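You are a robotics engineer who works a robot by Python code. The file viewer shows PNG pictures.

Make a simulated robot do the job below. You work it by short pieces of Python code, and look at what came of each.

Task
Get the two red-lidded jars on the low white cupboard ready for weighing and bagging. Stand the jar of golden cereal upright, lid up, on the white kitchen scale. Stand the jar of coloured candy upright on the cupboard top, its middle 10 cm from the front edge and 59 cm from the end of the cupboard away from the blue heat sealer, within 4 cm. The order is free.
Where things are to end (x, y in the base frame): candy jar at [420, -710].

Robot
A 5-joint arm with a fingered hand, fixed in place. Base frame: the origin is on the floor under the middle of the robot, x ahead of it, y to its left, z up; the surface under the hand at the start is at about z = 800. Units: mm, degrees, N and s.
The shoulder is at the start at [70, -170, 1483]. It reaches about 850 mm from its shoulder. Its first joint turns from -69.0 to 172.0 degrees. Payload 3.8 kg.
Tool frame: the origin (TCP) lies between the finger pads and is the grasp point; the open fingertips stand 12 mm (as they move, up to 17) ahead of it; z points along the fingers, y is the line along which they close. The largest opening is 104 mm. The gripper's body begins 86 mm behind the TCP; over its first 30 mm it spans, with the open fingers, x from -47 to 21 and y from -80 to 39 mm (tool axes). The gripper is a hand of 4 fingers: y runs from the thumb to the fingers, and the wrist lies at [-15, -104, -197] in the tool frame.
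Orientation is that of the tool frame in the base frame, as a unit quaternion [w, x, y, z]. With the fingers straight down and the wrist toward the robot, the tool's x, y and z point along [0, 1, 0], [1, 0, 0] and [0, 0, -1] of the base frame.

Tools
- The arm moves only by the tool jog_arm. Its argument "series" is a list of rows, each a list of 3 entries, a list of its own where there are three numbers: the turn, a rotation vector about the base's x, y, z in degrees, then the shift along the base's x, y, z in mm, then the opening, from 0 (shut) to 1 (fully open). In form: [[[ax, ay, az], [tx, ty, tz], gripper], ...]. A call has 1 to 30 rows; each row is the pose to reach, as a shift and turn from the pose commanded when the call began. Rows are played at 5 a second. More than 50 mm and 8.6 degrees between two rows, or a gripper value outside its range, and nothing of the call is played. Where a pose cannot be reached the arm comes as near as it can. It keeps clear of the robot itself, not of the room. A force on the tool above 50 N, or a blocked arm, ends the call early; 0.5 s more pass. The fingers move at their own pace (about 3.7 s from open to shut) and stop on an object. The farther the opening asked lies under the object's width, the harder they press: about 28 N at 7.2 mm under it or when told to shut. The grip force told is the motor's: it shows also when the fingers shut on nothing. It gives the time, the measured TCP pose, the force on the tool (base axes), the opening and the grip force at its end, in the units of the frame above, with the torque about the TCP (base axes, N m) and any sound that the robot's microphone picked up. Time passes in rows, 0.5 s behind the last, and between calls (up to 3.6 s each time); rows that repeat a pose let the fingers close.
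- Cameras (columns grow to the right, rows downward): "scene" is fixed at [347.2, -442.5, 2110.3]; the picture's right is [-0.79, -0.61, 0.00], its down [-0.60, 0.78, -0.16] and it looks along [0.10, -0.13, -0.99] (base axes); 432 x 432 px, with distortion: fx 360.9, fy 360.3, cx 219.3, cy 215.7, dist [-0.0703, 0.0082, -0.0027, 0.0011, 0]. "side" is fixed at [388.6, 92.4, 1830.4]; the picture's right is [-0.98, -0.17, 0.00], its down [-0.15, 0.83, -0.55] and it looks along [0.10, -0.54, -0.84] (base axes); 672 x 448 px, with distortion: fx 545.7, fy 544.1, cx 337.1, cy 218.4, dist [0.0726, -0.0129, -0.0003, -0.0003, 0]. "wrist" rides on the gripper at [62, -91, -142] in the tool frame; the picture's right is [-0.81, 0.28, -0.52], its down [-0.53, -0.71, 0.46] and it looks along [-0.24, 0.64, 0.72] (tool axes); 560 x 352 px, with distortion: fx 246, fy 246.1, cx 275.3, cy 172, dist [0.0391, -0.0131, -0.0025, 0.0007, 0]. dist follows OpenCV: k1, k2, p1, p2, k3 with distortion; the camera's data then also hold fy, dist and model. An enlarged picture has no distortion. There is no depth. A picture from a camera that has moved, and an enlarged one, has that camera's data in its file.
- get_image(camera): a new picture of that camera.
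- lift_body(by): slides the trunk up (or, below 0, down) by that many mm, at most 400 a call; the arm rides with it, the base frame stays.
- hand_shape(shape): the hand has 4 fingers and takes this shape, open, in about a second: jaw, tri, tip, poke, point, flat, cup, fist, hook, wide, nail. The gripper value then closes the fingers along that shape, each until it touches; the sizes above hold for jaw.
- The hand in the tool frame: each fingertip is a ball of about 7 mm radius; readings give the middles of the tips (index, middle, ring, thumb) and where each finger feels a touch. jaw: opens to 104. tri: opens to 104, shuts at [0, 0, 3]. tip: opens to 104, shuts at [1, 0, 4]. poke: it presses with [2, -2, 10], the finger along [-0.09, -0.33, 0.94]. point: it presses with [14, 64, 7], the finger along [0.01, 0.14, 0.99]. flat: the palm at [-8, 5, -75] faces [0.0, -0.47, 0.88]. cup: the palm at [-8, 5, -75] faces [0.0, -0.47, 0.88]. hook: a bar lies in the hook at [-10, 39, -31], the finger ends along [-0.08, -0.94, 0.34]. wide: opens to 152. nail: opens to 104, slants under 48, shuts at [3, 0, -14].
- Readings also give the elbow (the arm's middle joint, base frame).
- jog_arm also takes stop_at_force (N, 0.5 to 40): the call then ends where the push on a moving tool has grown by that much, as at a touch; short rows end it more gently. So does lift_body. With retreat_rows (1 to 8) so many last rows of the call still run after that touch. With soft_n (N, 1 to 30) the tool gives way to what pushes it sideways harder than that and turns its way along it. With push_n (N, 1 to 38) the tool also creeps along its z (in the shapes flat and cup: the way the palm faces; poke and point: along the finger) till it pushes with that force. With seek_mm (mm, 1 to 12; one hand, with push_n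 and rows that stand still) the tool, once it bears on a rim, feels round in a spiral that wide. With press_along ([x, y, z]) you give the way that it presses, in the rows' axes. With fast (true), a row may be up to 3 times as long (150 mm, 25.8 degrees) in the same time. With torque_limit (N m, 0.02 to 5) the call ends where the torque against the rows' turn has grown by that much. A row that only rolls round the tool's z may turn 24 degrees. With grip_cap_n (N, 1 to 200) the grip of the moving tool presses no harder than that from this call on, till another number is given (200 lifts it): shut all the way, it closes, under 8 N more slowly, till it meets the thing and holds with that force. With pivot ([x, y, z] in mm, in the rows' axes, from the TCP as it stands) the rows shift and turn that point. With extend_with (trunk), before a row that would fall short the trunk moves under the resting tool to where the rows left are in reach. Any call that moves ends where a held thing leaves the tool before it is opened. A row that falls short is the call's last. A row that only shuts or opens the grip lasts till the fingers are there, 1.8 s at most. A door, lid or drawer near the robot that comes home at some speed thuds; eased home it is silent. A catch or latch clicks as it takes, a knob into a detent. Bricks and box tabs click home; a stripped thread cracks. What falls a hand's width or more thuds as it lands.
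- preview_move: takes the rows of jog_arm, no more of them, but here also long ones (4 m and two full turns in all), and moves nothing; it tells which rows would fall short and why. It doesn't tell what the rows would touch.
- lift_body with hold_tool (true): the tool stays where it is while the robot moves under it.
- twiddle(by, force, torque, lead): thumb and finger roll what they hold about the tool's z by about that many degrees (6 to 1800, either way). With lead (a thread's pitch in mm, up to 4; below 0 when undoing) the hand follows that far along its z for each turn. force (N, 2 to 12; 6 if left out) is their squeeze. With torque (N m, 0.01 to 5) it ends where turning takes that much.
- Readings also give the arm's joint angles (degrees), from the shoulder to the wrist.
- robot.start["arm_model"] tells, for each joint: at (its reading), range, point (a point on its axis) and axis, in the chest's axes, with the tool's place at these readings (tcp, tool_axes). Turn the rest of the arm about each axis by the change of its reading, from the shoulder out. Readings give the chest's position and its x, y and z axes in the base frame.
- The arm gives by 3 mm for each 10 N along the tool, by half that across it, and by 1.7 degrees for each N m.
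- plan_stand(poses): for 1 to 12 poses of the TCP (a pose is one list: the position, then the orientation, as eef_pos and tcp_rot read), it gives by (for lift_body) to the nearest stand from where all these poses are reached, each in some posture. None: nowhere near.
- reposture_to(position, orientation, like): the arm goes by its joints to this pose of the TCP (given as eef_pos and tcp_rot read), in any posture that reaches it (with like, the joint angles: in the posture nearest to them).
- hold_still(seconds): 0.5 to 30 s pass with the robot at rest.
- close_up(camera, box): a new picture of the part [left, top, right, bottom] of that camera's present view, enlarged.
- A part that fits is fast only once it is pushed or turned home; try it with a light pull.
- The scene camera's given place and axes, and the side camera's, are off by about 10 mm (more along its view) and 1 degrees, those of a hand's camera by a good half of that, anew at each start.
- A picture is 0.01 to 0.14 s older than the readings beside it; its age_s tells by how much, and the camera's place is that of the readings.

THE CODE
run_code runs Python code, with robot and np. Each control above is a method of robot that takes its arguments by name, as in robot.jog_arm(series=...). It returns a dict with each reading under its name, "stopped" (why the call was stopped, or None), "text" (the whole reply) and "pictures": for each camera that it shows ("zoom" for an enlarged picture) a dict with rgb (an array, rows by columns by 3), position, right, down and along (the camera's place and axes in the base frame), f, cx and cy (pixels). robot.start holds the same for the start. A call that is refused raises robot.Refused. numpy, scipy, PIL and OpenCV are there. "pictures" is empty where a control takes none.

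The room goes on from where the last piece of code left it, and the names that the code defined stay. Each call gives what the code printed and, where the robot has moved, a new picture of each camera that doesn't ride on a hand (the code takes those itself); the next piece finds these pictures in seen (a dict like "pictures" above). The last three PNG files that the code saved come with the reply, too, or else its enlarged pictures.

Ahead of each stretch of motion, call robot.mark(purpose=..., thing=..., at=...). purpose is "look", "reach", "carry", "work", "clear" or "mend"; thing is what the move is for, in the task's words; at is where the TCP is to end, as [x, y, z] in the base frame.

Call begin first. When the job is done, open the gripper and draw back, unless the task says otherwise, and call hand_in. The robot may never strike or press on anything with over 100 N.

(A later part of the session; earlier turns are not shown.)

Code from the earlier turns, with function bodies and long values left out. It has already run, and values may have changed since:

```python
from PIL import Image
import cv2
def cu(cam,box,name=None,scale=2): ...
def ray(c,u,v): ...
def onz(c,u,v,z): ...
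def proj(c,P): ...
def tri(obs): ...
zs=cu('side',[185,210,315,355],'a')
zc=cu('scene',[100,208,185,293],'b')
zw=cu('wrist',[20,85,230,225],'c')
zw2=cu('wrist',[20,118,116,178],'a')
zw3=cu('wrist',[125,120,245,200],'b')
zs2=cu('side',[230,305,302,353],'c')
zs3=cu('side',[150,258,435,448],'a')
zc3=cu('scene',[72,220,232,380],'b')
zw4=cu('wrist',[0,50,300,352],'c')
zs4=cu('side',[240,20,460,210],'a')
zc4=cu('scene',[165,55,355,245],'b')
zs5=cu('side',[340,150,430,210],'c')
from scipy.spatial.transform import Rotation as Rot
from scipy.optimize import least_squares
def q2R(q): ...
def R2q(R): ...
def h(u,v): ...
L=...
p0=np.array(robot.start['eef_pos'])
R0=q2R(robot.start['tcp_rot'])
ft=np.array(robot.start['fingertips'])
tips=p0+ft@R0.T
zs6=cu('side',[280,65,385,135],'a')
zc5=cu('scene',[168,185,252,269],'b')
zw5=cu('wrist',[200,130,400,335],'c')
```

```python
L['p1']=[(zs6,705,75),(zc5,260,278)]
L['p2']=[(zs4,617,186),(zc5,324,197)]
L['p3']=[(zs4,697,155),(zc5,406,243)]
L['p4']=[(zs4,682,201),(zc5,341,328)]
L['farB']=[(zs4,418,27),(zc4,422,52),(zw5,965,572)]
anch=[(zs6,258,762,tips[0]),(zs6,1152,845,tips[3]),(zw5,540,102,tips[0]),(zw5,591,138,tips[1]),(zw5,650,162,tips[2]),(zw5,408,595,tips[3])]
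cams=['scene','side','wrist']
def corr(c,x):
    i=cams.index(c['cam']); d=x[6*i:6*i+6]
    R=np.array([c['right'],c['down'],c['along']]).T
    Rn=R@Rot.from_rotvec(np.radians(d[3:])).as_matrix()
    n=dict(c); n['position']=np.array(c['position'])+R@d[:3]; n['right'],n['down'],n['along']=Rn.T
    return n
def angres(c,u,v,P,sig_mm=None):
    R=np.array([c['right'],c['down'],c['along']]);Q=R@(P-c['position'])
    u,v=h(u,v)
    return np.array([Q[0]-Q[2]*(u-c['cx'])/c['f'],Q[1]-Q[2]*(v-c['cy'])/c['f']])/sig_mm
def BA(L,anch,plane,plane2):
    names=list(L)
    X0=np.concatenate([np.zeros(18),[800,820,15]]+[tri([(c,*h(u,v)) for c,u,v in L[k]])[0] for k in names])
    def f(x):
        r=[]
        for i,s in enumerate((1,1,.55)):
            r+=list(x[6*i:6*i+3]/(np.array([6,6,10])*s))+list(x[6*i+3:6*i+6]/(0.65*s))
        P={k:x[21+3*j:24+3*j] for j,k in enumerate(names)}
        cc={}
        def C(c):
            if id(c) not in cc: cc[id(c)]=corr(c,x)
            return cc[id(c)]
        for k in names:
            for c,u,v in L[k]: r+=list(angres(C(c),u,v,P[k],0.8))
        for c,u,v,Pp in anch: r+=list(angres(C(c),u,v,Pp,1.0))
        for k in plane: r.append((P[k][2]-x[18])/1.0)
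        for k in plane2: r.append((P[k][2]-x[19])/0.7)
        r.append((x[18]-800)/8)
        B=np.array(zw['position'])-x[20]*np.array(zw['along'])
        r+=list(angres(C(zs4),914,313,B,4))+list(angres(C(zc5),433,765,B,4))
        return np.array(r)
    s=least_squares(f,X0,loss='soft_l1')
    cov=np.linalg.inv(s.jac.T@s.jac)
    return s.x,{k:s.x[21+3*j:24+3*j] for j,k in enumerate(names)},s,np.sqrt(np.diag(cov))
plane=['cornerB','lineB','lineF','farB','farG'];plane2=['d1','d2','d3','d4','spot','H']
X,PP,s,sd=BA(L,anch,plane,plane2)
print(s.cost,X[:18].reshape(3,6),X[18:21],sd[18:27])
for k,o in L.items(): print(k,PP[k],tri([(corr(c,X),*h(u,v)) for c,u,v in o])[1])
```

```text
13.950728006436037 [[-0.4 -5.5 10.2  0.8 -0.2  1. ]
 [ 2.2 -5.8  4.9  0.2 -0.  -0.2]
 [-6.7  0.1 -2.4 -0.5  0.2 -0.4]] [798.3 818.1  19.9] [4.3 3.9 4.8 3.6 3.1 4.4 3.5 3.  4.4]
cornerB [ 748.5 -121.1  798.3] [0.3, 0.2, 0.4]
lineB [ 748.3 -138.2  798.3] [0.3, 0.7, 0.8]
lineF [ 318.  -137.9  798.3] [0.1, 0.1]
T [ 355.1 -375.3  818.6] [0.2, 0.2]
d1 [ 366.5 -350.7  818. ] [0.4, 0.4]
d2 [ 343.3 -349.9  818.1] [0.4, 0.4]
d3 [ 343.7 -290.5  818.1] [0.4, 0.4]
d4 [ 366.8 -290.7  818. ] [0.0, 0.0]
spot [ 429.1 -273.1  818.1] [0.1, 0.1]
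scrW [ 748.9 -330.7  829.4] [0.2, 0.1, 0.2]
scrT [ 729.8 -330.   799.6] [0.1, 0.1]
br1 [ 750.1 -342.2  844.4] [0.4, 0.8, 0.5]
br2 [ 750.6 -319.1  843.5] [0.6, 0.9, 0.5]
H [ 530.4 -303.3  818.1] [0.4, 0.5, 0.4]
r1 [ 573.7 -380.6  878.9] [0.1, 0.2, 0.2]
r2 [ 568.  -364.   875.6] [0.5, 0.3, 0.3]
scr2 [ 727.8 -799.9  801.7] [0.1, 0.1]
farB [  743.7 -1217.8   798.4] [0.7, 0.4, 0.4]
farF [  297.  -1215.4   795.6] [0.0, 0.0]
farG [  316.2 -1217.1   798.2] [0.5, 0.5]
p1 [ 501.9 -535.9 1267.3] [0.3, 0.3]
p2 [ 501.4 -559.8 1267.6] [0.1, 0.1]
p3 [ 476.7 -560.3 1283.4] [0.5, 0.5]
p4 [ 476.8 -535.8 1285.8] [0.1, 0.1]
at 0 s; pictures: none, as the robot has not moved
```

```python
def C(c): return corr(c,X)
def circ(cen,ax,r,n=720):
    ax=np.array(ax,float);ax/=np.linalg.norm(ax)
    a=np.cross(ax,[1,0,0.] if abs(ax[0])<.9 else [0,1,0]);a/=np.linalg.norm(a);b=np.cross(ax,a)
    t=np.linspace(0,2*np.pi,n,endpoint=False)
    return np.array(cen)+r*(np.outer(np.cos(t),a)+np.outer(np.sin(t),b))
def fitH(obs,x0):
    def f(x):
        return [np.linalg.norm(onz(C(c),*h(u,v),x[2])[:2]-x[:2])-x[3] for c,pts in obs for u,v in pts]
    s=least_squares(f,x0);return s.x,np.abs(s.fun).max()
cand=fitH([(zs,[(472,155),(600,46),(716,140),(590,250),(510,80),(680,73),(505,222)]),(zc,[(293,200),(410,80),(523,195),(405,308),(325,115),(490,113)]),(zw3,[(378,160),(540,47),(773,250),(610,374),(700,118),(440,302)])],[660,-430,900,38])
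print('candy lid',cand)
gl=fitH([(zs,[(376,580),(520,443),(641,550),(500,688)]),(zc,[(89,510),(207,390),(327,507),(207,629)]),(zw,[(358,135),(475,57),(637,175),(520,250)])],[660,-300,900,38])
print('glass',gl)
for n,pts in (('edgeback',[(zs3,629,440),(zs3,702,140),(zc3,398,378),(zc3,520,212)]),('edge+y',[(zs3,670,492),(zs3,1110,568)]),('edge-y',[(zs3,760,115),(zs3,1170,183)]),('front',[(zs3,1206,225),(zs3,1169,530)])):
    print(n,[onz(C(c),*h(u,v),818) for c,u,v in pts])
# cereal lid face
def fitC(obs,x0):
    def f(x):
        ax=np.array([np.sin(x[4]),np.cos(x[4]),x[5]]); Pc=circ(x[:3],ax,x[3],3000)
        r=[]
        for c,pts in obs:
            for u,v in pts:
                o,d=ray(C(c),*h(u,v)); r.append(np.min(np.linalg.norm(np.cross(Pc-o,d),axis=1)))
        return r+[x[5]*10]
    s=least_squares(f,x0,diff_step=None,x_scale=[1,1,1,1,.02,.02]);return s.x,np.abs(s.fun).max()
cl=fitC([(zs2,[(274,510),(330,590),(450,660),(620,708),(820,727),(950,708),(1012,650),(520,438),(720,460),(900,535),(350,448)]),(zw2,[(139,540),(160,450),(230,338),(320,235),(420,162),(520,128)]),(zc,[(272,688),(350,760),(447,810)])],[590,-260,842,38,0,0])
print('cereal lid',cl[0][:4],np.degrees(cl[0][4:]),cl[1])
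```

```text
candy lid (array([ 673.4, -425.6,  930. ,   37.5]), np.float64(2.0019421420645003))
glass (array([ 671. , -301.5,  889.9,   39.9]), np.float64(0.699580847322764))
edgeback [array([ 550.2, -252.6,  818. ]), array([ 549.9, -388.3,  818. ]), array([ 547.9, -253.1,  818. ]), array([ 551. , -388.5,  818. ])]
edge+y [array([ 529.2, -234.7,  818. ]), array([ 352.7, -235.8,  818. ])]
edge-y [array([ 527.8, -404.5,  818. ]), array([ 349. , -404.2,  818. ])]
front [array([ 331.7, -387.6,  818. ]), array([ 331.7, -254.9,  818. ])]
cereal lid [ 588.5 -264.7  841.9   37.8] [-2.1  0. ] 0.5476528928483922
at 0 s; pictures: none, as the robot has not moved
```

```python
def over(c,curves,name,cc=None):
    a=np.clip((c['rgb']/255.)**.8*1.35,0,1)
    im=cv2.resize((a*255).astype(np.uint8),None,fx=2,fy=2,interpolation=cv2.INTER_CUBIC)
    for P in curves:
        uv=proj(cc or C(c),P)*2+.5
        for u,v in uv:
            if abs(u)<5000 and abs(v)<5000: cv2.circle(im,(int(round(u)),int(round(v))),1,(0,255,0),-1)
    Image.fromarray(im).save(name+'.png')
ax=np.array([0,1.,0]);lc=np.array([589.5,-264.7,842])
cur=[circ(lc,ax,37.8,90),circ(lc-ax*16,ax,38,90),circ(lc-ax*35,ax,43,90),circ(lc-ax*128,ax,43,90),
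 circ([673.4,-425.6,930],[0,0,1],37.5,90),circ([673.4,-425.6,801],[0,0,1],43,90),circ([673.4,-425.6,895],[0,0,1],43,90),
 circ([671,-301.5,890],[0,0,1],40,90),circ([671,-301.5,799],[0,0,1],34,90)]
over(zs,cur,'a');over(zc,cur,'b');over(zw,cur,'c')
```

```text
at 0 s; pictures: a.png, b.png, c.png
```

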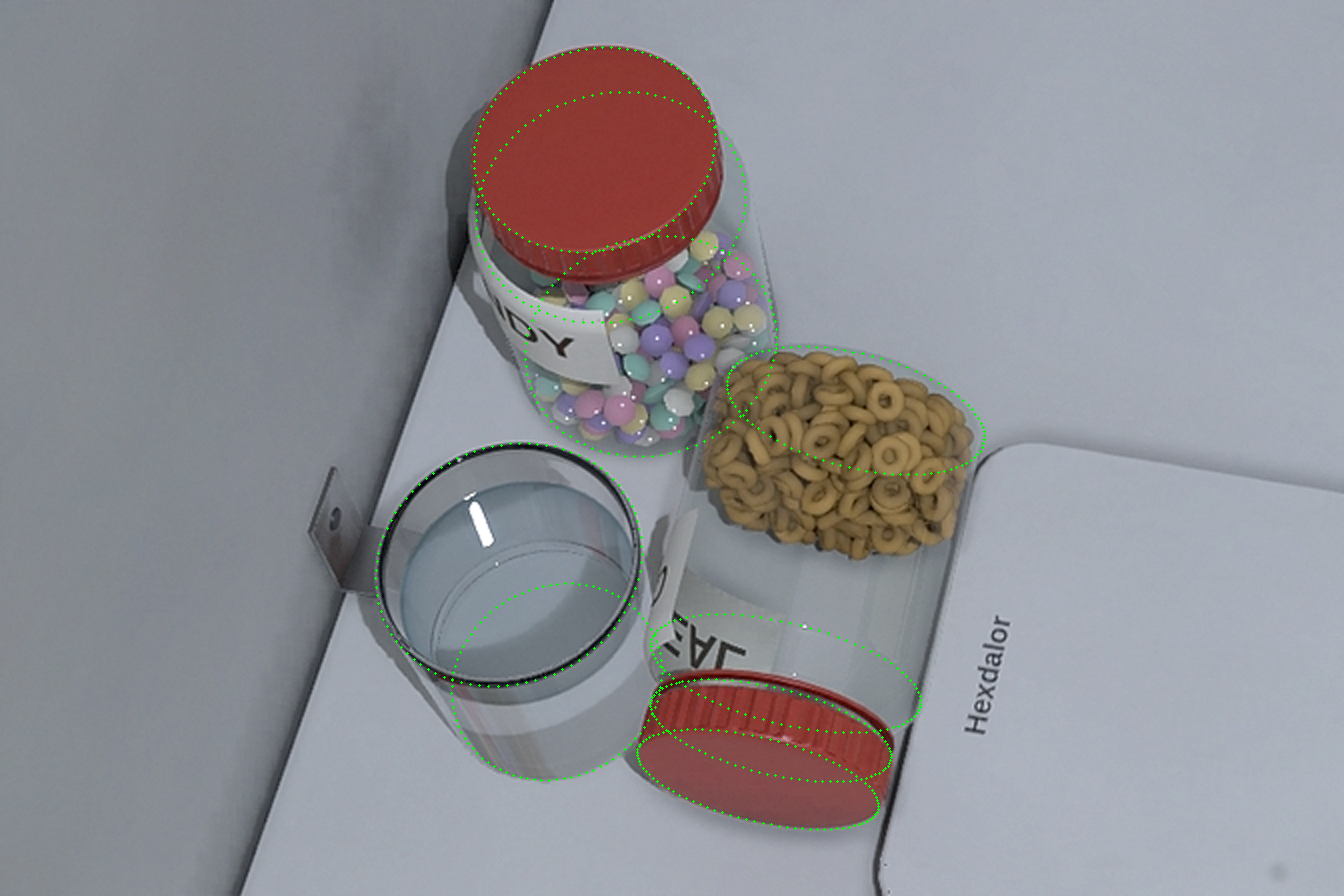

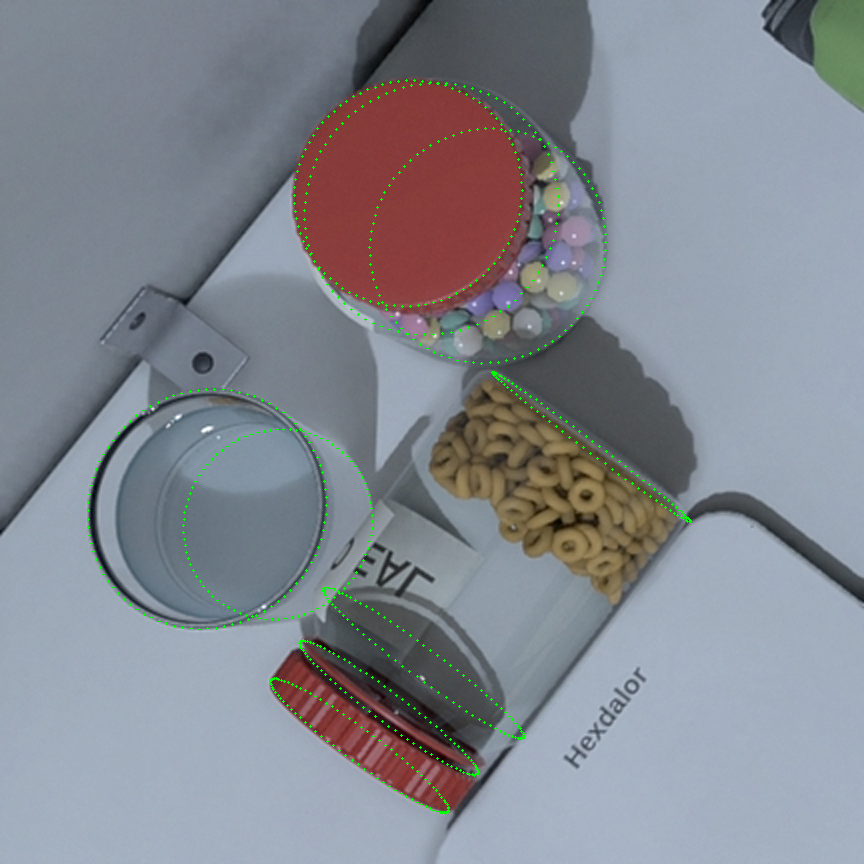

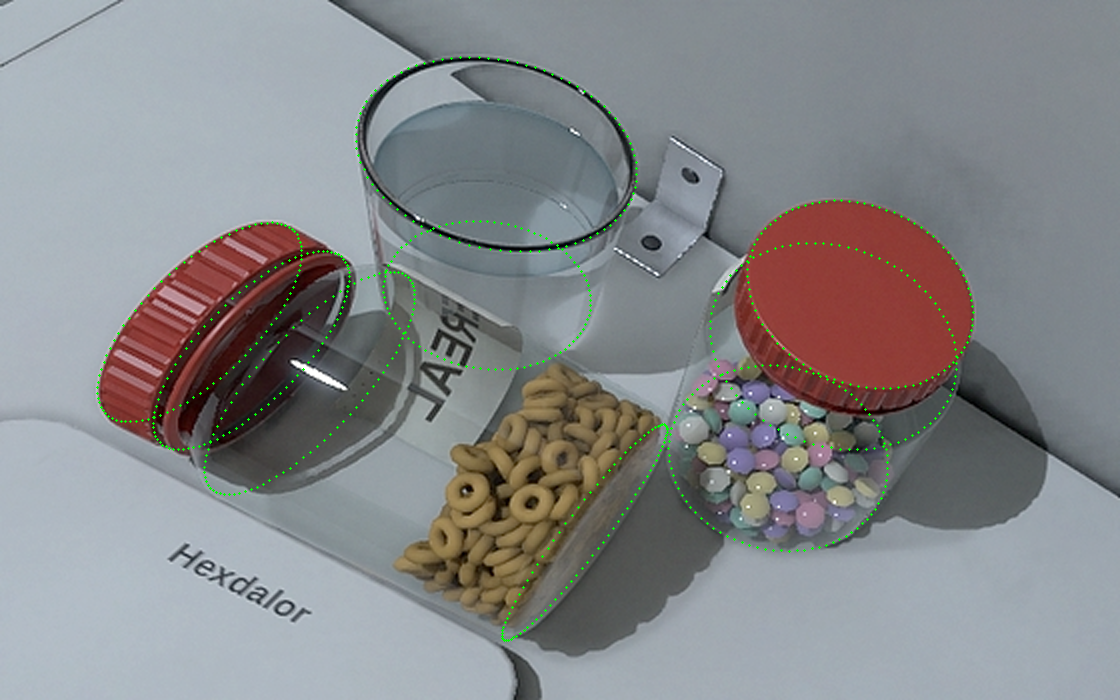

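```python
def T(obs):
    P,e=tri([(C(c),*h(u,v)) for c,u,v in obs]); return R0.T@(P-p0),e
print('iDIP',T([(zs6,283,724),(zw5,545,72)]))
print('iPIP',T([(zs6,338,610),(zw5,596,35)]))
print('tIP',T([(zs6,1106,777),(zw5,433,515)]))
print('mPIP',T([(zs6,222,410),(zc5,100,160)]))
print('green corner',T([(zs6,484,416),(zw4,833,155)]))
def onx(c,u,v,x):
    o,r=ray(C(c),*h(u,v));o=R0.T@(o-p0);r=R0.T@r;return o+r*(x-o[0])/r[0]
def ont(c,u,v,z):
    o,r=ray(C(c),*h(u,v));o=R0.T@(o-p0);r=R0.T@r;return o+r*(z-o[2])/r[2]
for n,u,v,x in (('mDIP',213,611,-4),('mPIP',215,454,-3),('iMCP',440,370,12),('tMCP',1040,560,3),('tCMC',930,340,0),('mMCP',450,170,-11)): print(n,onx(zs6,u,v,x))
for n,u,v,z in (('rPIP',178,110,-40),('rPIPout',178,74,-42),('iPIP',100,255,-35),('mPIP',100,155,-42),('rMCP',300,112,-85),('ringouter',540,225,-150),('ringinner',420,490,-150)): print(n,ont(zc5,u,v,z))
print('cam',T([(zs4,914,313),(zc5,433,765)]))
print('wristhub',T([(zs4,868,10),(zc5,520,415)]))
AM=robot.start['arm_model'];J=[0,1,3,5,6]
qa=np.array(AM['at'])[J];rng=np.array(AM['range'])[J];pt=np.array(AM['point'])[J];axs=np.array(AM['axis'])[J];axs/=np.linalg.norm(axs,axis=1)[:,None]
ch0=np.array(robot.start['chest position'])
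def rod(a,t):
    K=np.array([[0,-a[2],a[1]],[a[2],0,-a[0]],[-a[1],a[0],0]]);return np.eye(3)+np.sin(t)*K+(1-np.cos(t))*K@K
def FK(q,dz=0,full=False):
    R=np.eye(3);t=ch0+[0,0,dz];ps=[];As=[]
    for i in range(5):
        ps.append(R@pt[i]+t);As.append(R@axs[i])
        Ri=rod(axs[i],np.radians(q[i]-qa[i]));t=t+R@(pt[i]-Ri@pt[i]);R=R@Ri
    p=R@np.array(AM['tcp'])+t;Rt=R@np.array(AM['tool_axes']).T
    return (p,Rt,ps,As) if full else (p,Rt)
print(FK(qa,0,True))
```

```text
iDIP (array([ 13.5,  52.2, -11.9]), [0.3, 0.3])
iPIP (array([ 15.4,  43.5, -36.2]), [0.2, 0.2])
tIP (array([ 11.2, -53.7, -20.8]), [0.1, 0.1])
mPIP (array([ -9.6,  63.2, -43. ]), [0.4, 0.4])
green corner (array([ 20.4,  22.7, -77.9]), [0.2, 0.2])
mDIP [ -4.   65.4 -12.6]
mPIP [ -3.   63.1 -42. ]
iMCP [ 12.   29.8 -76.3]
tMCP [  3.  -43.  -48.7]
tCMC [  0.  -27.9 -79.9]
mMCP [-11.   33.  -86.8]
rPIP [-32.   55.8 -40. ]
rPIPout [-39.1  61.  -42. ]
iPIP [  8.8  49.6 -35. ]
mPIP [-10.8  63.9 -42. ]
rMCP [-43.3  21.8 -85. ]
ringouter [ -45.1  -49.2 -150. ]
ringinner [  17.7  -63.6 -150. ]
cam (array([  63.8, -102.3, -161.2]), [0.3, 0.3])
wristhub (array([  -1.5,  -76.8, -210.1]), [0.3, 0.3])
(array([ 502.5, -533.2, 1153.5]), array([[ 0.,  1.,  0.],
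       [ 1.,  0., -0.],
       [-0.,  0., -1.]]), [array([  70.3, -100.1, 1483. ]), array([  70.3, -169.2, 1483. ]), array([ 205.5, -475.3, 1547.9]), array([ 398. , -548.2, 1350.7]), array([ 431.1, -548.2, 1306.8])], [array([ 0., -1.,  0.]), array([-0.6,  0. ,  0.8]), array([0.7, 0.4, 0.5]), array([0.7, 0.4, 0.5]), array([ 0.6, -0. , -0.8])])
at 0 s; pictures: none, as the robot has not moved
```

```python
def handpts(gap):
    d=(104-gap)/2
    ch=[[(10,25,-78,11,0),(8,43.5,-36,9,.55),(7,52,-12,8,.85),(6,58,3,7,1)],
        [(-11,28,-82,11,0),(-11,63,-42,9.5,.5),(-11,65.5,-12,8.5,.85),(-11,59,4,7,1)],
        [(-34,24,-80,13,0),(-31,56,-42,9.5,.5),(-29,62,-15,8.5,.85),(-27.5,60,0,7,1)],
        [(-8,-28,-88,18,0),(0,-43,-49,13,-.5),(2,-54,-21,10,-.8),(0,-60,2,8,-1)],
        [(8,20,-85,15,0),(-15,-55,-132,36,0),(-15,-70,-152,40,0),(-15,-104,-197,52,0)],
        [(-32,20,-85,15,0),(-15,-55,-132,36,0)],
        [(20,-80,-160,12,0),(64,-102,-161,24,0)]]
    out=[]
    for k,c in enumerate(ch):
        c=np.array(c,float);c[:,1]-=c[:,4]*d
        for a,b in zip(c[:-1],c[1:]):
            for t in np.linspace(0,1,8): out.append(np.r_[(a+(b-a)*t)[:4],k])
    return np.array(out)
ZT=799
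def d_cyl(P,cx,cy,z0,z1,r0,r1):
    r=r0+(r1-r0)*np.clip((P[:,2]-z0)/(z1-z0),0,1)
    a=np.hypot(P[:,0]-cx,P[:,1]-cy)-r;b=P[:,2]-z1
    return np.where((a>0)&(b>0),np.hypot(a,b),np.maximum(a,b))
def d_box(P,lo,hi):
    q=np.maximum(np.array(lo)-P,P-np.array(hi));return np.linalg.norm(np.maximum(q,0),axis=1)+np.minimum(q.max(1),0)
def clear(p,R,gap,candy=None):
    H=handpts(gap);P=p+H[:,:3]@R.T;r=H[:,3]
    o=dict(glass=(d_cyl(P,671,-301.5,ZT,891,34,40)-r).min(),scale=(d_box(P,[331,-405,700],[550,-235,818.5])-r).min(),table=(P[:,2]-r-ZT).min(),wall=(750-P[:,0]-r).min(),
      sealer=(d_box(P,[390,-1130,700],[480,-800,960])-r).min())
    if candy is not None: o['candy']=(d_cyl(P,*candy,ZT,931,44,44)-r).min()
    return {k:round(float(v),1) for k,v in o.items()}
def IK6(p,R,q0,dz0=-200):
    def f(x):
        a,b=FK(x[:5],x[5]);return np.r_[a-p,Rot.from_matrix(b@R.T).as_rotvec()*200]
    s=least_squares(f,np.r_[np.clip(q0,rng[:,0]+1,rng[:,1]-1),dz0],bounds=(np.r_[rng[:,0],-930],np.r_[rng[:,1],5]),max_nfev=60)
    return s.x,np.linalg.norm(s.fun)
def IK5(p,pl,al,aw,q0,dz):
    # point pl (tool) at p, tool vector al along aw
    def f(x):
        a,b=FK(x,dz);return np.r_[a+b@pl-p,(b@al-aw)*200]
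    s=least_squares(f,np.clip(q0,rng[:,0]+.1,rng[:,1]-.1),bounds=(rng[:,0],rng[:,1]),max_nfev=60)
    return s.x,np.linalg.norm(s.fun)
Rd=np.array([[0,1,0],[1,0,0],[0,0,-1.]])
def rx(a): return rod([1,0,0],np.radians(a))
def ry(a): return rod([0,1,0],np.radians(a))
def rz(a): return rod([0,0,1],np.radians(a))
def Rg(al,ph,yaw=0): return ry(-ph)@rz(yaw)@rx(-al)@Rd
print('sealer',[onz(C(zs4),*h(u,v),ZT) for u,v in ((680,590),(828,608))])
for al in (10,15,20,25,30):
  for ph in (0,6,12):
    R=Rg(al,ph);p=np.array([590,-383+27.5*np.cos(np.radians(al)),842])
    x,e=IK6(p,R,qa)
    print(al,ph,p,clear(p,R,100),x,round(e,1))
```

```text
sealer [array([ 509.3, -797.6,  799. ]), array([ 431.8, -799.3,  799. ])]
10 0 [ 590.  -355.9  842. ] {'glass': 7.8, 'scale': 13.5, 'table': 32.0, 'wall': 87.7, 'sealer': 417.6} [ -58.8  147.    96.5  -16.   141.4 -324.4] 13.4
10 6 [ 590.  -355.9  842. ] {'glass': 9.7, 'scale': 7.5, 'table': 27.0, 'wall': 89.5, 'sealer': 416.0} [ -57.2  147.   100.8  -24.   141.7 -336.5] 3.8
10 12 [ 590.  -355.9  842. ] {'glass': 10.5, 'scale': 1.5, 'table': 21.0, 'wall': 91.9, 'sealer': 414.5} [ -51.9  144.6  106.2  -30.1  139.3 -371.3] 0.0
15 0 [ 590.  -356.4  842. ] {'glass': 6.1, 'scale': 13.6, 'table': 31.5, 'wall': 87.7, 'sealer': 430.7} [ -59.7  147.    98.2  -20.9  138.6 -318.3] 23.5
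15 6 [ 590.  -356.4  842. ] {'glass': 8.5, 'scale': 7.5, 'table': 27.0, 'wall': 89.6, 'sealer': 429.2} [ -58.2  147.   102.2  -28.7  139.  -331.8] 14.1
15 12 [ 590.  -356.4  842. ] {'glass': 10.2, 'scale': 1.6, 'table': 21.1, 'wall': 92.1, 'sealer': 427.9} [ -56.5  147.   106.2  -36.3  139.5 -349.1] 5.3
20 0 [ 590.  -357.2  842. ] {'glass': 4.5, 'scale': 13.6, 'table': 31.1, 'wall': 87.7, 'sealer': 437.2} [ -60.5  147.    99.8  -25.8  135.6 -314.5] 33.2
20 6 [ 590.  -357.2  842. ] {'glass': 7.2, 'scale': 7.6, 'table': 27.1, 'wall': 89.6, 'sealer': 437.3} [ -59.   147.   103.7  -33.3  136.1 -329.2] 24.1
20 12 [ 590.  -357.2  842. ] {'glass': 9.5, 'scale': 1.6, 'table': 21.1, 'wall': 92.2, 'sealer': 437.4} [ -57.3  147.   107.5  -40.7  136.8 -347.6] 15.5
25 0 [ 590.  -358.1  842. ] {'glass': 2.5, 'scale': 13.7, 'table': 30.7, 'wall': 87.7, 'sealer': 436.1} [ -61.1  147.   101.4  -30.6  132.4 -312.9] 42.6
25 6 [ 590.  -358.1  842. ] {'glass': 4.8, 'scale': 7.6, 'table': 27.1, 'wall': 89.7, 'sealer': 436.2} [ -59.6  147.   105.2  -37.9  133.1 -328.8] 33.7
25 12 [ 590.  -358.1  842. ] {'glass': 8.3, 'scale': 1.7, 'table': 21.2, 'wall': 92.3, 'sealer': 436.3} [ -57.9  147.   108.8  -45.   133.9 -348.1] 25.4
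30 0 [ 590.  -359.2  842. ] {'glass': -0.1, 'scale': 13.8, 'table': 30.4, 'wall': 87.7, 'sealer': 434.9} [ -61.6  147.   103.1  -35.5  129.1 -313.5] 51.5
30 6 [ 590.  -359.2  842. ] {'glass': 2.5, 'scale': 7.7, 'table': 27.2, 'wall': 89.7, 'sealer': 434.9} [ -60.1  147.   106.7  -42.6  129.9 -330.6] 42.9
30 12 [ 590.  -359.2  842. ] {'glass': 5.9, 'scale': 1.7, 'table': 21.2, 'wall': 92.4, 'sealer': 435.1} [ -58.4  147.   110.1  -49.4  130.9 -350.7] 35.0
at 0 s; pictures: none, as the robot has not moved
```

```python
rs=np.random.RandomState(0)
def multi(p,R,n=14):
    S=[]
    for i in range(n):
        x,e=IK6(p,R,rs.uniform(rng[:,0],rng[:,1]),rs.uniform(-700,-50))
        if e<1 and not any(np.abs(x-y).max()<3 for y in S): S.append(x)
    return S
for al,ph,yaw in ((0,0,0),(5,0,0),(5,6,0),(10,6,-5),(15,6,-10),(15,6,0),(30,6,0),(45,6,0),(15,0,180),(-15,0,180),(-15,10,180),(-30,10,180)):
    R=Rg(al,ph,yaw);p=np.array([590,-357,842.])
    print(al,ph,yaw,clear(p,R,100))
    for x in multi(p,R): print('    ',x,FK(x[:5],x[5],True)[2][2])
print('place')
for al in (0,5,10,15,30):
  for psi in (-120,-100,-80,-60,-40,-20,0):
    R=rz(psi)@rx(90)@Rg(al,0);p=np.array([455,-320,818+37.])
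    print(al,psi,clear(p,R,100),[(x,FK(x[:5],x[5],True)[2][2]) for x in multi(p,R,6)])
```

```text
0 0 0 {'glass': 11.8, 'scale': 13.5, 'table': 32.0, 'wall': 87.7, 'sealer': 383.3}
     [ -53.   144.3   94.3   -4.2  144.4 -363. ] [ 308.5 -367.1 1262.5]
     [ 127.    19.1   17.3 -107.4  -19.1 -864.6] [ 308.5 -280.5  835.4]
5 0 0 {'glass': 10.7, 'scale': 13.5, 'table': 32.5, 'wall': 87.7, 'sealer': 400.3}
5 6 0 {'glass': 11.4, 'scale': 7.5, 'table': 27.0, 'wall': 89.4, 'sealer': 398.3}
     [ 121.    18.3   34.4 -111.7  -20.9 -885.6] [ 331.3 -276.   788.9]
     [ -52.4  144.2  100.5  -17.3  141.4 -363.4] [ 306.6 -367.9 1264.1]
10 6 -5 {'glass': 12.9, 'scale': 7.5, 'table': 27.0, 'wall': 90.5, 'sealer': 421.6}
15 6 -10 {'glass': 12.1, 'scale': 7.6, 'table': 27.1, 'wall': 91.8, 'sealer': 430.6}
     [  16.7   19.7   84.3  -60.5    7.3 -188.6] [ 190.7 -283.6  996.8]
15 6 0 {'glass': 8.9, 'scale': 7.5, 'table': 27.0, 'wall': 89.6, 'sealer': 428.6}
30 6 0 {'glass': 0.6, 'scale': 7.7, 'table': 27.2, 'wall': 89.7, 'sealer': 437.1}
45 6 0 {'glass': -8.5, 'scale': 8.0, 'table': 27.5, 'wall': 89.7, 'sealer': 436.7}
15 0 180 {'glass': 14.9, 'scale': 12.0, 'table': 31.5, 'wall': 4.0, 'sealer': 376.8}
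-15 0 180 {'glass': 4.1, 'scale': 9.4, 'table': 28.9, 'wall': 4.0, 'sealer': 432.8}
-15 10 180 {'glass': 11.0, 'scale': -0.6, 'table': 18.9, 'wall': 37.9, 'sealer': 432.9}
-30 10 180 {'glass': 3.3, 'scale': -7.1, 'table': 12.4, 'wall': 33.9, 'sealer': 432.7}
place
0 -120 {'glass': 142.1, 'scale': -13.0, 'table': -11.0, 'wall': 256.3, 'sealer': 421.6} []
0 -100 {'glass': 161.9, 'scale': -15.9, 'table': -11.0, 'wall': 275.0, 'sealer': 410.8} []
0 -80 {'glass': 171.0, 'scale': -13.4, 'table': -11.0, 'wall': 274.2, 'sealer': 402.1} []
0 -60 {'glass': 151.5, 'scale': -13.4, 'table': -11.0, 'wall': 256.0, 'sealer': 395.8} []
0 -40 {'glass': 133.6, 'scale': -14.3, 'table': -11.0, 'wall': 241.8, 'sealer': 368.4} [(array([ -19.3,   34.9,   81.8,   31.4,  122.7, -225.2]), array([   6.4, -363.8,  985.4]))]
0 -20 {'glass': 120.7, 'scale': -10.5, 'table': -11.0, 'wall': 230.7, 'sealer': 293.3} [(array([  22.9,  120.7,   93.8,   35.7, -142.4, -930. ]), array([  30.1, -461. ,  724.6])), (array([ -23. ,   59. ,   93.8,   35.7,  142.1, -354.2]), array([  29.3, -460.3,  956.3]))]
0 0 {'glass': 109.8, 'scale': -10.5, 'table': -11.0, 'wall': 222.7, 'sealer': 233.7} [(array([  16.5,  102. ,   92.7,   52.1, -159.7, -803.6]), array([  78.6, -501.3,  755.9])), (array([ -16.5,   77.9,   92.7,   52. ,  159.7, -482.7]), array([  78.6, -501.3,  923.9]))]
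5 -120 {'glass': 142.2, 'scale': -3.4, 'table': 6.2, 'wall': 256.3, 'sealer': 422.1} []
5 -100 {'glass': 161.9, 'scale': -3.6, 'table': 6.2, 'wall': 275.0, 'sealer': 410.9} []
5 -80 {'glass': 170.5, 'scale': -3.4, 'table': 6.2, 'wall': 274.8, 'sealer': 402.0} []
5 -60 {'glass': 151.1, 'scale': -3.4, 'table': 6.2, 'wall': 256.9, 'sealer': 395.4} []
5 -40 {'glass': 133.5, 'scale': -3.4, 'table': 6.2, 'wall': 242.4, 'sealer': 368.1} [(array([ -21.4,   37.5,   86.6,   24.9,  121.6, -227.1]), array([  -0.5, -375.9,  994.3]))]
5 -20 {'glass': 120.7, 'scale': -3.4, 'table': 6.2, 'wall': 231.0, 'sealer': 292.8} [(array([  21.2,  124.1,   91.1,   39.7, -143.7, -929.4]), array([  29.2, -450.2,  742.1]))]
5 0 {'glass': 109.9, 'scale': -3.4, 'table': 6.2, 'wall': 222.7, 'sealer': 233.1} [(array([  14.4,  105.3,   91.6,   54. , -162.5, -796.3]), array([  76.7, -496.8,  780.8])), (array([ -18.6,   81. ,   93.3,   50.4,  156.7, -473. ]), array([  81.4, -504.6,  950.1]))]
10 -120 {'glass': 142.2, 'scale': 2.0, 'table': 21.5, 'wall': 256.3, 'sealer': 422.5} []
10 -100 {'glass': 161.9, 'scale': 2.0, 'table': 21.5, 'wall': 275.0, 'sealer': 411.1} []
10 -80 {'glass': 170.1, 'scale': 2.0, 'table': 21.5, 'wall': 274.3, 'sealer': 401.9} []
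10 -60 {'glass': 150.6, 'scale': 2.0, 'table': 21.5, 'wall': 256.5, 'sealer': 395.2} []
10 -40 {'glass': 133.1, 'scale': 2.0, 'table': 21.5, 'wall': 242.5, 'sealer': 368.6} [(array([ -23.3,   40.2,   91.2,   18.3,  120.7, -229.5]), array([  -5.2, -388.3, 1003.5]))]
10 -20 {'glass': 120.5, 'scale': 2.0, 'table': 21.5, 'wall': 231.2, 'sealer': 293.6} [(array([  19.3,  127.3,   88.4,   43.7, -145.4, -927.6]), array([  30.4, -439.3,  759.5])), (array([ -26.5,   65. ,   97.7,   28.3,  139. , -343.3]), array([  32.9, -477.1,  998.2]))]
10 0 {'glass': 110.0, 'scale': 2.0, 'table': 21.5, 'wall': 222.7, 'sealer': 234.1} [(array([ -20.9,   83.8,   94. ,   48.3,  153.6, -460.9]), array([  84.9, -506.8,  977.2])), (array([  12.6,  108.7,   90.4,   55.7, -165. , -791.8]), array([  75.5, -490.8,  804. ]))]
15 -120 {'glass': 142.2, 'scale': 2.9, 'table': 22.4, 'wall': 256.3, 'sealer': 422.3} []
15 -100 {'glass': 162.0, 'scale': 2.9, 'table': 22.4, 'wall': 275.0, 'sealer': 411.2} []
15 -80 {'glass': 169.7, 'scale': 2.9, 'table': 22.4, 'wall': 273.9, 'sealer': 401.9} []
15 -60 {'glass': 150.2, 'scale': 2.9, 'table': 22.4, 'wall': 256.1, 'sealer': 395.1} []
15 -40 {'glass': 132.8, 'scale': 2.9, 'table': 22.4, 'wall': 242.2, 'sealer': 369.8} []
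15 -20 {'glass': 120.3, 'scale': 2.9, 'table': 22.4, 'wall': 231.5, 'sealer': 295.5} [(array([ -28.2,   68. ,   99.7,   24.3,  137.5, -337.2]), array([  36.4, -484.1, 1019.7])), (array([  17.3,  130.5,   85.4,   47.7, -147. , -927. ]), array([  33. , -427.2,  775.6]))]
15 0 {'glass': 110.1, 'scale': 2.9, 'table': 22.4, 'wall': 222.7, 'sealer': 236.5} [(array([  10.9,  112.3,   89.2,   57.3, -167.3, -790. ]), array([  75. , -483.3,  825.4])), (array([ -23.3,   86.4,   94.7,   45.9,  150.3, -446.9]), array([  89. , -508.1, 1004.8]))]
30 -120 {'glass': 142.5, 'scale': 5.7, 'table': 25.2, 'wall': 256.5, 'sealer': 421.7} []
30 -100 {'glass': 162.2, 'scale': 5.7, 'table': 25.2, 'wall': 275.2, 'sealer': 411.4} []
30 -80 {'glass': 168.6, 'scale': 5.7, 'table': 25.2, 'wall': 272.8, 'sealer': 402.2} []
30 -60 {'glass': 149.2, 'scale': 5.7, 'table': 25.2, 'wall': 255.2, 'sealer': 395.9} []
30 -40 {'glass': 131.9, 'scale': 5.7, 'table': 25.2, 'wall': 241.5, 'sealer': 378.3} [(array([ -29.6,   55.1,  110.4,  -10.4,  121.9, -258.1]), array([   0.2, -447.8, 1041.4]))]
30 -20 {'glass': 119.8, 'scale': 5.7, 'table': 25.2, 'wall': 232.0, 'sealer': 308.6} [(array([ -32.9,   77.2,  106. ,   11.1,  134.1, -319.9]), array([  54.3, -500.3, 1083.9]))]
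30 0 {'glass': 110.1, 'scale': 5.7, 'table': 25.2, 'wall': 222.7, 'sealer': 252.4} [(array([ -30.5,   93.2,   98. ,   35.9,  140.6, -398.6]), array([ 105.4, -508.3, 1085.7]))]
at 0 s; pictures: none, as the robot has not moved
```

```python
qd=np.array([16.7,19.7,84.3,-60.5,7.3]);Z3=np.zeros(3);EY=np.array([0,1.,0]);EZ=np.array([0,0,1.])
for q0,nm in ((qd,'down'),(qa,'up')):
 for dz in (-50,-100,-150,-200,-250,-300,-350):
  for ph,yaw in ((6,0),(6,-8),(10,0)):
    yv=Rg(0,ph,yaw)[:,1];p=np.array([590,-357,842.])
    q,e=IK5(p,Z3,EY,yv,q0,dz);a,R,ps,_=FK(q,dz,True)
    print(nm,dz,ph,yaw,'alpha',round(np.degrees(np.arctan2(-R[1,2],R[1,0])),1),q,round(e,1),ps[2],clear(a,R,100)['glass'])
```

```text
down -50 6 0 alpha 17.6 [ 19.9  15.3  51.4 -27.7  -4.5] 0.0 [ 209.4 -258.9 1135. ] 7.9
down -50 6 -8 alpha 12.3 [ 20.7  15.6  50.7 -29.9   4.8] 0.0 [ 213.7 -260.8 1137.7] 13.0
down -50 10 0 alpha 17.1 [ 17.9  15.6  52.3 -22.9  -2.7] 0.0 [ 199.2 -260.6 1131. ] 9.6
down -100 6 0 alpha 18.8 [ 16.3  16.8  66.8 -39.6  -3.7] 0.0 [ 189.8 -267.5 1079.3] 7.5
down -100 6 -8 alpha 13.6 [ 17.2  17.1  66.2 -42.1   5.5] 0.0 [ 194.7 -269.4 1081.9] 12.3
down -100 10 0 alpha 18.2 [ 14.2  17.2  67.8 -34.8  -1.6] 0.0 [ 178.6 -270.  1075.9] 9.3
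down -150 6 0 alpha 20.2 [ 15.   18.3  78.3 -49.8  -3.5] 0.0 [ 182.6 -275.8 1029.3] 7.0
down -150 6 -8 alpha 15.0 [ 16.2  18.6  77.5 -52.5   5.5] 0.0 [ 188.4 -277.4 1032.1] 11.5
down -150 10 0 alpha 19.5 [ 12.8  18.8  79.4 -45.1  -1.1] 0.0 [ 170.5 -279.  1026.3] 8.9
down -200 6 0 alpha 21.8 [ 15.4  19.6  87.3 -59.2  -4. ] 0.0 [ 184.  -283.4  982.6] 6.0
down -200 6 -8 alpha 16.6 [ 16.7  19.9  86.4 -62.1   4.9] 0.0 [ 190.7 -284.7  985.8] 10.6
down -200 10 0 alpha 21.1 [ 13.1  20.3  88.7 -54.5  -1.3] 0.0 [ 171.1 -287.3  979.6] 8.4
down -250 6 0 alpha 23.5 [ 17.2  20.8  94.6 -68.   -5. ] 0.0 [ 192.5 -290.   938.6] 4.9
down -250 6 -8 alpha 18.3 [ 18.7  21.   93.5 -71.1   3.7] 0.0 [ 200.2 -291.   942.3] 9.6
down -250 10 0 alpha 22.9 [ 14.7  21.6  96.2 -63.5  -2.2] 0.0 [ 179.1 -294.5  935.3] 7.4
down -300 6 0 alpha 25.1 [ 20.2  21.7 100.4 -76.5  -6.6] 0.0 [ 207.2 -295.1  897.4] 3.8
down -300 6 -8 alpha 19.8 [ 22.   21.9  99.  -79.8   2. ] 0.0 [ 215.8 -295.9  902. ] 8.8
down -300 10 0 alpha 24.7 [ 17.6  22.7 102.2 -72.2  -3.7] 0.0 [ 193.5 -300.2  893.4] 6.2
down -350 6 0 alpha 26.6 [ 24.5  22.4 104.8 -84.6  -8.7] 0.0 [ 227.4 -298.7  859.6] 2.7
down -350 6 -8 alpha 21.2 [ 26.4  22.5 103.1 -87.9  -0.3] 0.0 [ 236.4 -299.3  865.3] 8.0
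down -350 10 0 alpha 26.4 [ 21.8  23.4 106.8 -80.5  -5.8] 0.0 [ 213.7 -303.9  854.6] 5.0
up -50 6 0 alpha 6.5 [-66.  143.9 101.1 -22.  142. ] 218.3 [ 332.9 -369.4 1517.6] 156.8
up -50 6 -8 alpha 1.9 [-66.  142.8 101.2 -22.4 149.2] 217.7 [ 329.3 -374.7 1516. ] 159.5
up -50 10 0 alpha 7.1 [-66.  144.  101.7 -23.9 142.4] 220.9 [ 333.4 -368.6 1517.8] 158.4
up -100 6 0 alpha 7.5 [-66.  145.8 100.4 -22.9 143.3] 171.9 [ 338.9 -360.  1470.2] 112.7
up -100 6 -8 alpha 2.7 [-66.  144.7 100.4 -23.1 150.8] 171.2 [ 335.6 -365.3 1468.8] 115.7
up -100 10 0 alpha 8.1 [-66.  146.  101.1 -25.1 143.7] 174.7 [ 339.4 -359.3 1470.4] 114.6
up -150 6 0 alpha 8.4 [-66.  147.   99.5 -23.8 144.1] 125.9 [ 342.5 -354.1 1421.8] 71.6
up -150 6 -8 alpha 3.5 [-66.  146.5  99.4 -23.8 152.1] 125.0 [ 341.1 -356.5 1421.2] 73.9
up -150 10 0 alpha 9.2 [-66.  147.  100.5 -26.6 144.3] 129.0 [ 342.5 -354.1 1421.8] 74.1
up -200 6 0 alpha 9.5 [-66.  147.   98.5 -24.9 144. ] 81.4 [ 342.5 -354.1 1371.8] 43.7
up -200 6 -8 alpha 4.4 [-66.  147.   98.3 -24.7 152.6] 79.5 [ 342.5 -354.1 1371.8] 43.7
up -200 10 0 alpha 10.6 [-66.  147.   99.9 -28.6 144.1] 85.0 [ 342.5 -354.1 1371.8] 45.7
up -250 6 0 alpha 11.1 [-66.  147.   97.7 -26.8 143.6] 43.0 [ 342.5 -354.1 1321.8] 40.2
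up -250 6 -8 alpha 5.5 [-66.  147.   97.2 -25.9 152.8] 38.4 [ 342.5 -354.1 1321.8] 40.2
up -250 10 0 alpha 12.7 [-66.  147.   99.8 -31.9 143.6] 47.0 [ 342.5 -354.1 1321.8] 41.3
up -300 6 0 alpha 10.1 [-61.3 147.   99.4 -25.4 142.7] 17.4 [ 334.3 -354.1 1293.9] 24.4
up -300 6 -8 alpha 4.5 [-61.9 147.   98.3 -24.5 152.3] 12.2 [ 335.5 -354.1 1290.9] 26.8
up -300 10 0 alpha 12.5 [-61.5 147.  102.  -32.1 142.2] 21.1 [ 334.8 -354.1 1292.8] 26.7
up -350 6 0 alpha 6.8 [-54.8 145.6 100.4 -20.1 141.9] 0.0 [ 316.5 -360.8 1270.3] 11.2
up -350 6 -8 alpha 0.6 [-54.7 144.5  99.8 -18.9 150.9] 0.0 [ 313.1 -366.4 1268.5] 18.0
up -350 10 0 alpha 10.7 [-55.5 146.4 103.9 -29.4 140.9] 0.0 [ 320.2 -357.  1268.8] 11.1
at 0 s; pictures: none, as the robot has not moved
```

```python
def multi5(p,pl,al,aw,dz,n=12):
    S=[]
    for i in range(n):
        q0=[qa,qd,[-30,70,90,0,100],[0,50,70,-20,0]][i] if i<4 else rs.uniform(rng[:,0],[90,147,144,115,172])
        x,e=IK5(p,pl,al,aw,np.array(q0,float),dz)
        if e<.5 and x[0]<100 and not any(np.abs(x-y).max()<3 for y in S): S.append(x)
    return S
def d_cer(p,R,gap):
    H=handpts(gap);P=p+H[:,:3]@R.T
    a=np.hypot(P[:,0]-590,P[:,2]-842.5)-43.5;b=np.abs(P[:,1]+329.5)-65
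    return round(float((np.where((a>0)&(b>0),np.hypot(a,b),np.maximum(a,b))-H[:,3]).min()),1)
for al,zz in ((90,922),(70,920),(45,880)):
  u=np.array([np.cos(np.radians(al)),0,-np.sin(np.radians(al))])
  for dz in (0,-100,-200,-300,-400):
    for nm,p in (('pick',[673.4,-425.6,zz]),('place',[420,-710,zz])):
        for q in multi5(np.array(p),Z3,u,EZ,dz):
            a,R,ps,_=FK(q,dz,True)
            c=clear(a,R,104);c['cer']=d_cer(a,R,104);k=min(c,key=c.get)
            print(al,dz,nm,q,'yaw',round(np.degrees(np.arctan2(R[1,1],R[0,1]))),ps[2],k,c[k])
```

```text
90 -100 pick [ 44.7  20.9  36.9 -49.2  24.9] yaw -35 [ 314.6 -290.3 1178.5] wall 18.8
90 -100 place [ 36.5  45.8  26.2 -60.7  73.3] yaw -101 [ 234.9 -412.7 1210.5] sealer 19.3
90 -200 pick [ 44.2  23.   57.8 -70.6  27.8] yaw -39 [ 309.3 -302.1 1079.5] wall 20.9
90 -200 place [ 39.2  50.1  40.7 -85.8  80.9] yaw -116 [ 231.1 -429.7 1133. ] sealer 28.2
90 -300 pick [ 50.6  24.5  66.2 -85.3  26. ] yaw -41 [ 327.8 -310.2 1009.8] wall 21.7
90 -300 place [-53.8 106.2  41.7  45.8 109.5] yaw -4 [ 164.3 -495.3 1215.2] sealer 45.7
90 -300 place [  44.2   54.6   50.9 -100.    76.2] yaw -117 [ 228.7 -446.  1062.6] sealer 28.7
90 -400 pick [ 61.   25.2  67.5 -95.5  20.1] yaw -39 [ 353.3 -314.   959.9] wall 20.6
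90 -400 place [-51.6 110.9  25.6  68.7 105.5] yaw 7 [ 183.5 -486.5 1135. ] sealer 55.1
90 -400 place [  51.6   58.6   58.9 -106.9   61.8] yaw -108 [ 227.2 -459.2  996.6] sealer 22.8
70 -100 pick [ 36.3  22.1  47.6 -48.   58.6] yaw -59 [ 280.4 -297.3 1147.1] wall 34.2
70 -100 place [ 24.2  45.7  41.8 -66.6 112. ] yaw -125 [ 194.8 -412.2 1178.9] sealer 31.7
70 -200 pick [ 36.7  24.6  66.7 -68.8  61.5] yaw -63 [ 278.6 -310.6 1053.2] glass 35.5
70 -200 place [-63.3 104.5  62.6   1.1 169.9] yaw -65 [ 159.6 -497.9 1294.9] sealer 11.3
70 -200 place [ 30.2  49.7  51.7 -90.3 117.3] yaw -140 [ 206.5 -428.4 1108.5] sealer 41.7
70 -300 pick [ 43.3  26.3  75.6 -84.4  60.4] yaw -66 [ 300.7 -319.6  981.8] glass 34.2
70 -300 pick [ -62.9  146.    71.2    2.8 -171.5] yaw -38 [ 334.5 -358.8 1285.1] wall 19.8
70 -300 place [-50.  101.6  43.6  41.1 138.7] yaw -32 [ 141.5 -501.9 1204.2] sealer 13.8
70 -300 place [  36.5   54.4   59.9 -104.5  112.9] yaw -143 [ 211.6 -445.4 1041.9] sealer 44.5
70 -400 pick [ 53.8  27.1  77.7 -95.9  55.2] yaw -65 [ 331.8 -324.   928.5] glass 34.5
70 -400 place [-48.1 107.   27.8  63.9 136.3] yaw -22 [ 164.2 -493.9 1127.4] sealer 16.8
70 -400 place [  43.9   59.2   67.1 -111.9  100.7] yaw -137 [ 212.3 -460.8  978.2] sealer 39.4
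45 -100 pick [ 29.   22.   40.2 -17.8  82.4] yaw -68 [ 248.9 -296.6 1122.1] cer 19.7
45 -100 place [  1.6  48.1  42.2 -12.4 123.4] yaw -95 [ 106.3 -422.2 1157.4] sealer 17.6
45 -200 pick [ 23.3  25.9  69.1 -42.8  88.1] yaw -72 [ 218.6 -317.7 1014.4] glass 21.3
45 -200 place [ -3.6  55.6  72.4 -60.1 144.9] yaw -121 [  87.8 -449.3 1089.6] sealer 29.9
45 -300 pick [ 26.6  28.7  84.1 -62.5  90.4] yaw -76 [ 230.  -332.5  930. ] glass 19.2
45 -300 place [-34.1  84.6  52.4  26.  151.5] yaw -57 [  76.8 -507.3 1139.8] sealer 5.5
45 -300 place [ 10.6  56.9  78.  -90.9 144.9] yaw -142 [ 133.7 -453.6 1006.2] sealer 43.4
45 -400 pick [ 35.2  30.1  91.7 -79.1  88.7] yaw -80 [ 263.9 -339.5  860. ] glass 18.0
45 -400 pick [ -53.1  140.5   88.2  -20.4 -148.6] yaw -60 [ 297.8 -385.  1216.7] cer 14.1
45 -400 place [-34.4  93.5  38.5  51.5 152.4] yaw -43 [ 106.4 -508.2 1083.3] sealer 2.2
45 -400 place [  21.6   60.7   81.5 -105.3  138.2] yaw -148 [ 159.1 -465.3  939.5] sealer 49.0
at 0 s; pictures: none, as the robot has not moved
```

```python
print('sealer top corner',tri([(C(zs4),*h(826,537)),(C(zc4),*h(433,607))]))
print('lever end',tri([(C(zs4),*h(812,316)),(C(zc4),*h(444,522))]))
for dz in (-100,-130,-160,-200):
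    poses=[]
    for p,q0 in (([673.4,-425.6,922],[44,22,45,-60,25]),([420,-710,922],[38,48,35,-75,78])):
        q,e=IK5(np.array(p),np.array([-6,0,0.]),-EZ,EZ,np.array(q0,float),dz);a,R=FK(q,dz);poses.append(list(a)+R2q(R));print(dz,q,round(e,1))
    q,e=IK5(np.array([590,-357,842.]),Z3,EY,Rg(0,6,0)[:,1],qd,dz);a,R=FK(q,dz);poses.append(list(a)+R2q(R));print(dz,q,round(e,1),clear(a,R,100))
    u=R.T@EY
    for q in multi5(np.array([455,-320,855.]),Z3,u,EZ,dz):
        a,R,ps,_=FK(q,dz,True);print('   place',q,ps[2],ps[3],R[:,2].round(2).tolist(),clear(a,R,100));poses.append(list(a)+R2q(R))
    print(robot.plan_stand(poses=[[float(v) for v in P] for P in poses])['text'])
```

```text
sealer top corner (array([ 435.7, -792.4,  860.1]), [0.6, 0.6])
lever end (array([ 455.9, -814. ,  984.1]), [1.4, 1.4])
-100 [ 45.3  20.4  36.  -48.7  24.1] 0.0
-100 [ 37.5  45.7  24.7 -58.4  70.6] 0.0
-100 [ 16.3  16.8  66.8 -39.6  -3.7] 0.0 {'glass': 7.5, 'scale': 7.6, 'table': 27.1, 'wall': 89.6, 'sealer': 436.9}
   place [-15.1  24.3  71.3  18.9 102.7] [  18.3 -308.9 1076.5] [ 240.1 -357.9  904.3] [0.74, 0.59, -0.32] {'glass': 142.0, 'scale': 3.5, 'table': 23.0, 'wall': 249.3, 'sealer': 392.7}
by: None
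-130 [ 43.8  21.1  44.7 -56.4  25.6] 0.0
-130 [ 37.4  46.9  30.8 -67.8  74.8] 0.0
-130 [ 15.3  17.7  74.  -45.9  -3.5] 0.0 {'glass': 7.2, 'scale': 7.6, 'table': 27.1, 'wall': 89.6, 'sealer': 437.4}
   place [-18.5  27.8  80.3  13.  105.2] [   3.2 -327.6 1058.7] [ 241.9 -363.6  907. ] [0.72, 0.61, -0.34] {'glass': 140.5, 'scale': 3.6, 'table': 23.1, 'wall': 248.1, 'sealer': 391.1}
by: None
-160 [ 43.7  21.7  51.  -62.8  26.5] 0.0
-160 [ 38.1  48.2  35.2 -75.4  77.2] 0.0
-160 [ 15.   18.6  80.2 -51.7  -3.6] 0.0 {'glass': 6.9, 'scale': 7.6, 'table': 27.1, 'wall': 89.6, 'sealer': 437.4}
   place [-21.3  31.9  88.    7.9 108.2] [  -6.8 -348.9 1043.8] [ 244.  -369.8  910. ] [0.7, 0.63, -0.35] {'glass': 138.9, 'scale': 3.7, 'table': 23.2, 'wall': 246.8, 'sealer': 389.3}
by: None
-200 [ 44.6  22.5  57.1 -70.1  27. ] 0.0
-200 [ 39.7  50.   40.  -83.7  78.4] 0.0
-200 [ 15.4  19.6  87.3 -59.2  -4. ] 0.0 {'glass': 6.0, 'scale': 7.6, 'table': 27.1, 'wall': 89.6, 'sealer': 437.4}
   place [-24.5  38.8  96.7   2.5 113.1] [ -12.6 -382.1 1030.1] [ 247.8 -379.9  914.2] [0.66, 0.66, -0.37] {'glass': 136.2, 'scale': 4.0, 'table': 23.5, 'wall': 244.8, 'sealer': 386.6}
by: None
at 0 s; pictures: scene, side
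```

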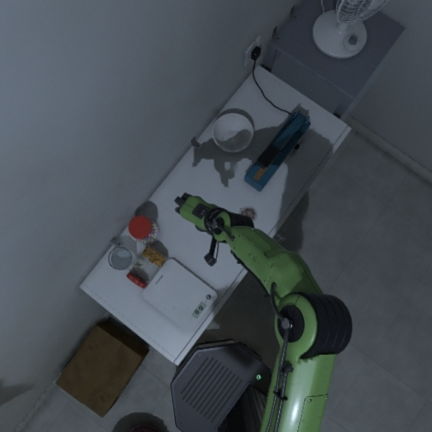

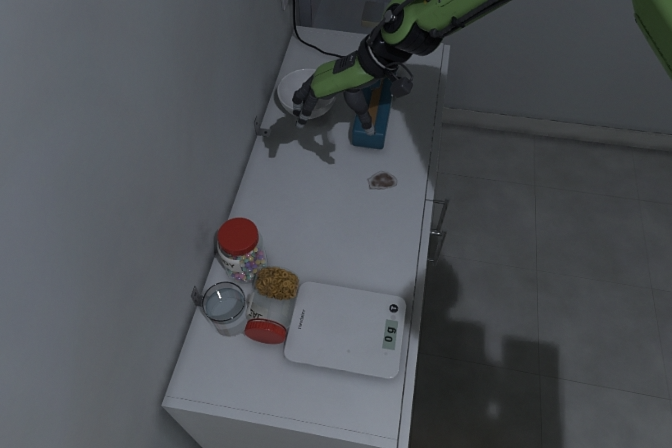

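```python
for P in poses: print(np.array(P[:3]),robot.plan_stand(poses=[[float(v) for v in P]])['text'])
pc=p0.copy();Rc=R0.copy()
def rows_of(PR,g):
    g=np.broadcast_to(g,(len(PR),))
    return [[[float(v) for v in np.degrees(Rot.from_matrix(R@Rc.T).as_rotvec())],[float(v) for v in p-pc],float(k)] for (p,R),k in zip(PR,g)]
qs=[qa+(np.array([44,22,51,-63,26])-qa)*t for t in np.linspace(0,1,13)[1:]]
qs+=[np.array([41,35,45,-68,50]),np.array([38.1,48.2,35.2,-75.4,77.2]),np.array([25,30,60,-60,35]),np.array([15,18.6,80.2,-51.7,-3.6]),np.array([0,25,85,-20,50]),np.array([-21.3,31.9,88,7.9,108.2])]
for q in qs: print(q,FK(q)[0])
r=robot.preview_move(series=rows_of([FK(q) for q in qs],1));print(r['text']);print(r.keys())
```

```text
[ 677.1 -420.9  922. ] by: -300.0
[ 425.5 -712.3  922. ] by: None
[ 590. -357.  842.] by: -200.0
[ 455. -320.  855.] by: -200.0
[-44.9 107.8  77.1   4.4 108.2] [ 515.  -596.2 1191.2]
[-36.8 100.   74.8  -1.8 100.7] [ 512.5 -654.1 1218.9]
[-28.7  92.2  72.4  -7.9  93.2] [ 499.7 -703.4 1232.3]
[-20.7  84.4  70.  -14.   85.8] [ 482.8 -740.4 1229.2]
[-12.6  76.6  67.6 -20.1  78.3] [ 468.6 -762.  1210.4]
[ -4.5  68.8  65.3 -26.3  70.8] [ 463.1 -766.1 1179.3]
[  3.6  61.   62.9 -32.4  63.4] [ 470.8 -751.1 1141.6]
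[ 11.7  53.2  60.5 -38.5  55.9] [ 493.3 -717.1 1104.4]
[ 19.8  45.4  58.1 -44.6  48.4] [ 529.7 -664.8 1074.9]
[ 27.8  37.6  55.8 -50.8  40.9] [ 576.5 -596.5 1059.6]
[ 35.9  29.8  53.4 -56.9  33.5] [ 628.  -515.  1062.6]
[ 44.  22.  51. -63.  26.] [ 677.6 -424.  1086. ]
[ 41  35  45 -68  50] [ 577.4 -575.  1071.7]
[ 38.1  48.2  35.2 -75.4  77.2] [ 425.7 -711.6 1081.5]
[ 25  30  60 -60  35] [ 561.  -504.9  998.9]
[ 15.   18.6  80.2 -51.7  -3.6] [ 589.9 -357.6 1001.9]
[  0  25  85 -20  50] [ 574.8 -346.2 1017.1]
[-21.3  31.9  88.    7.9 108.2] [ 455.1 -320.  1014.9]
would fall short: row 15, 17, 18 (row 15: the arm is stretched; short by 249.0 mm and 63.0 degrees; another posture of the arm reaches the last pose; with extend_with the robot looks for a place from which the rows are in reach)
fingertips at the last pose, as now bent (base frame): [[498.0, -360.0, 1020.0], [494.0, -364.0, 1004.0], [487.0, -370.0, 989.0], [417.0, -275.0, 1015.0]]
dict_keys(['stopped', 'text', 'would fall short', 'fingertips at the last pose, as now bent (base frame)', 'pictures'])
at 0 s; pictures: scene, side
```

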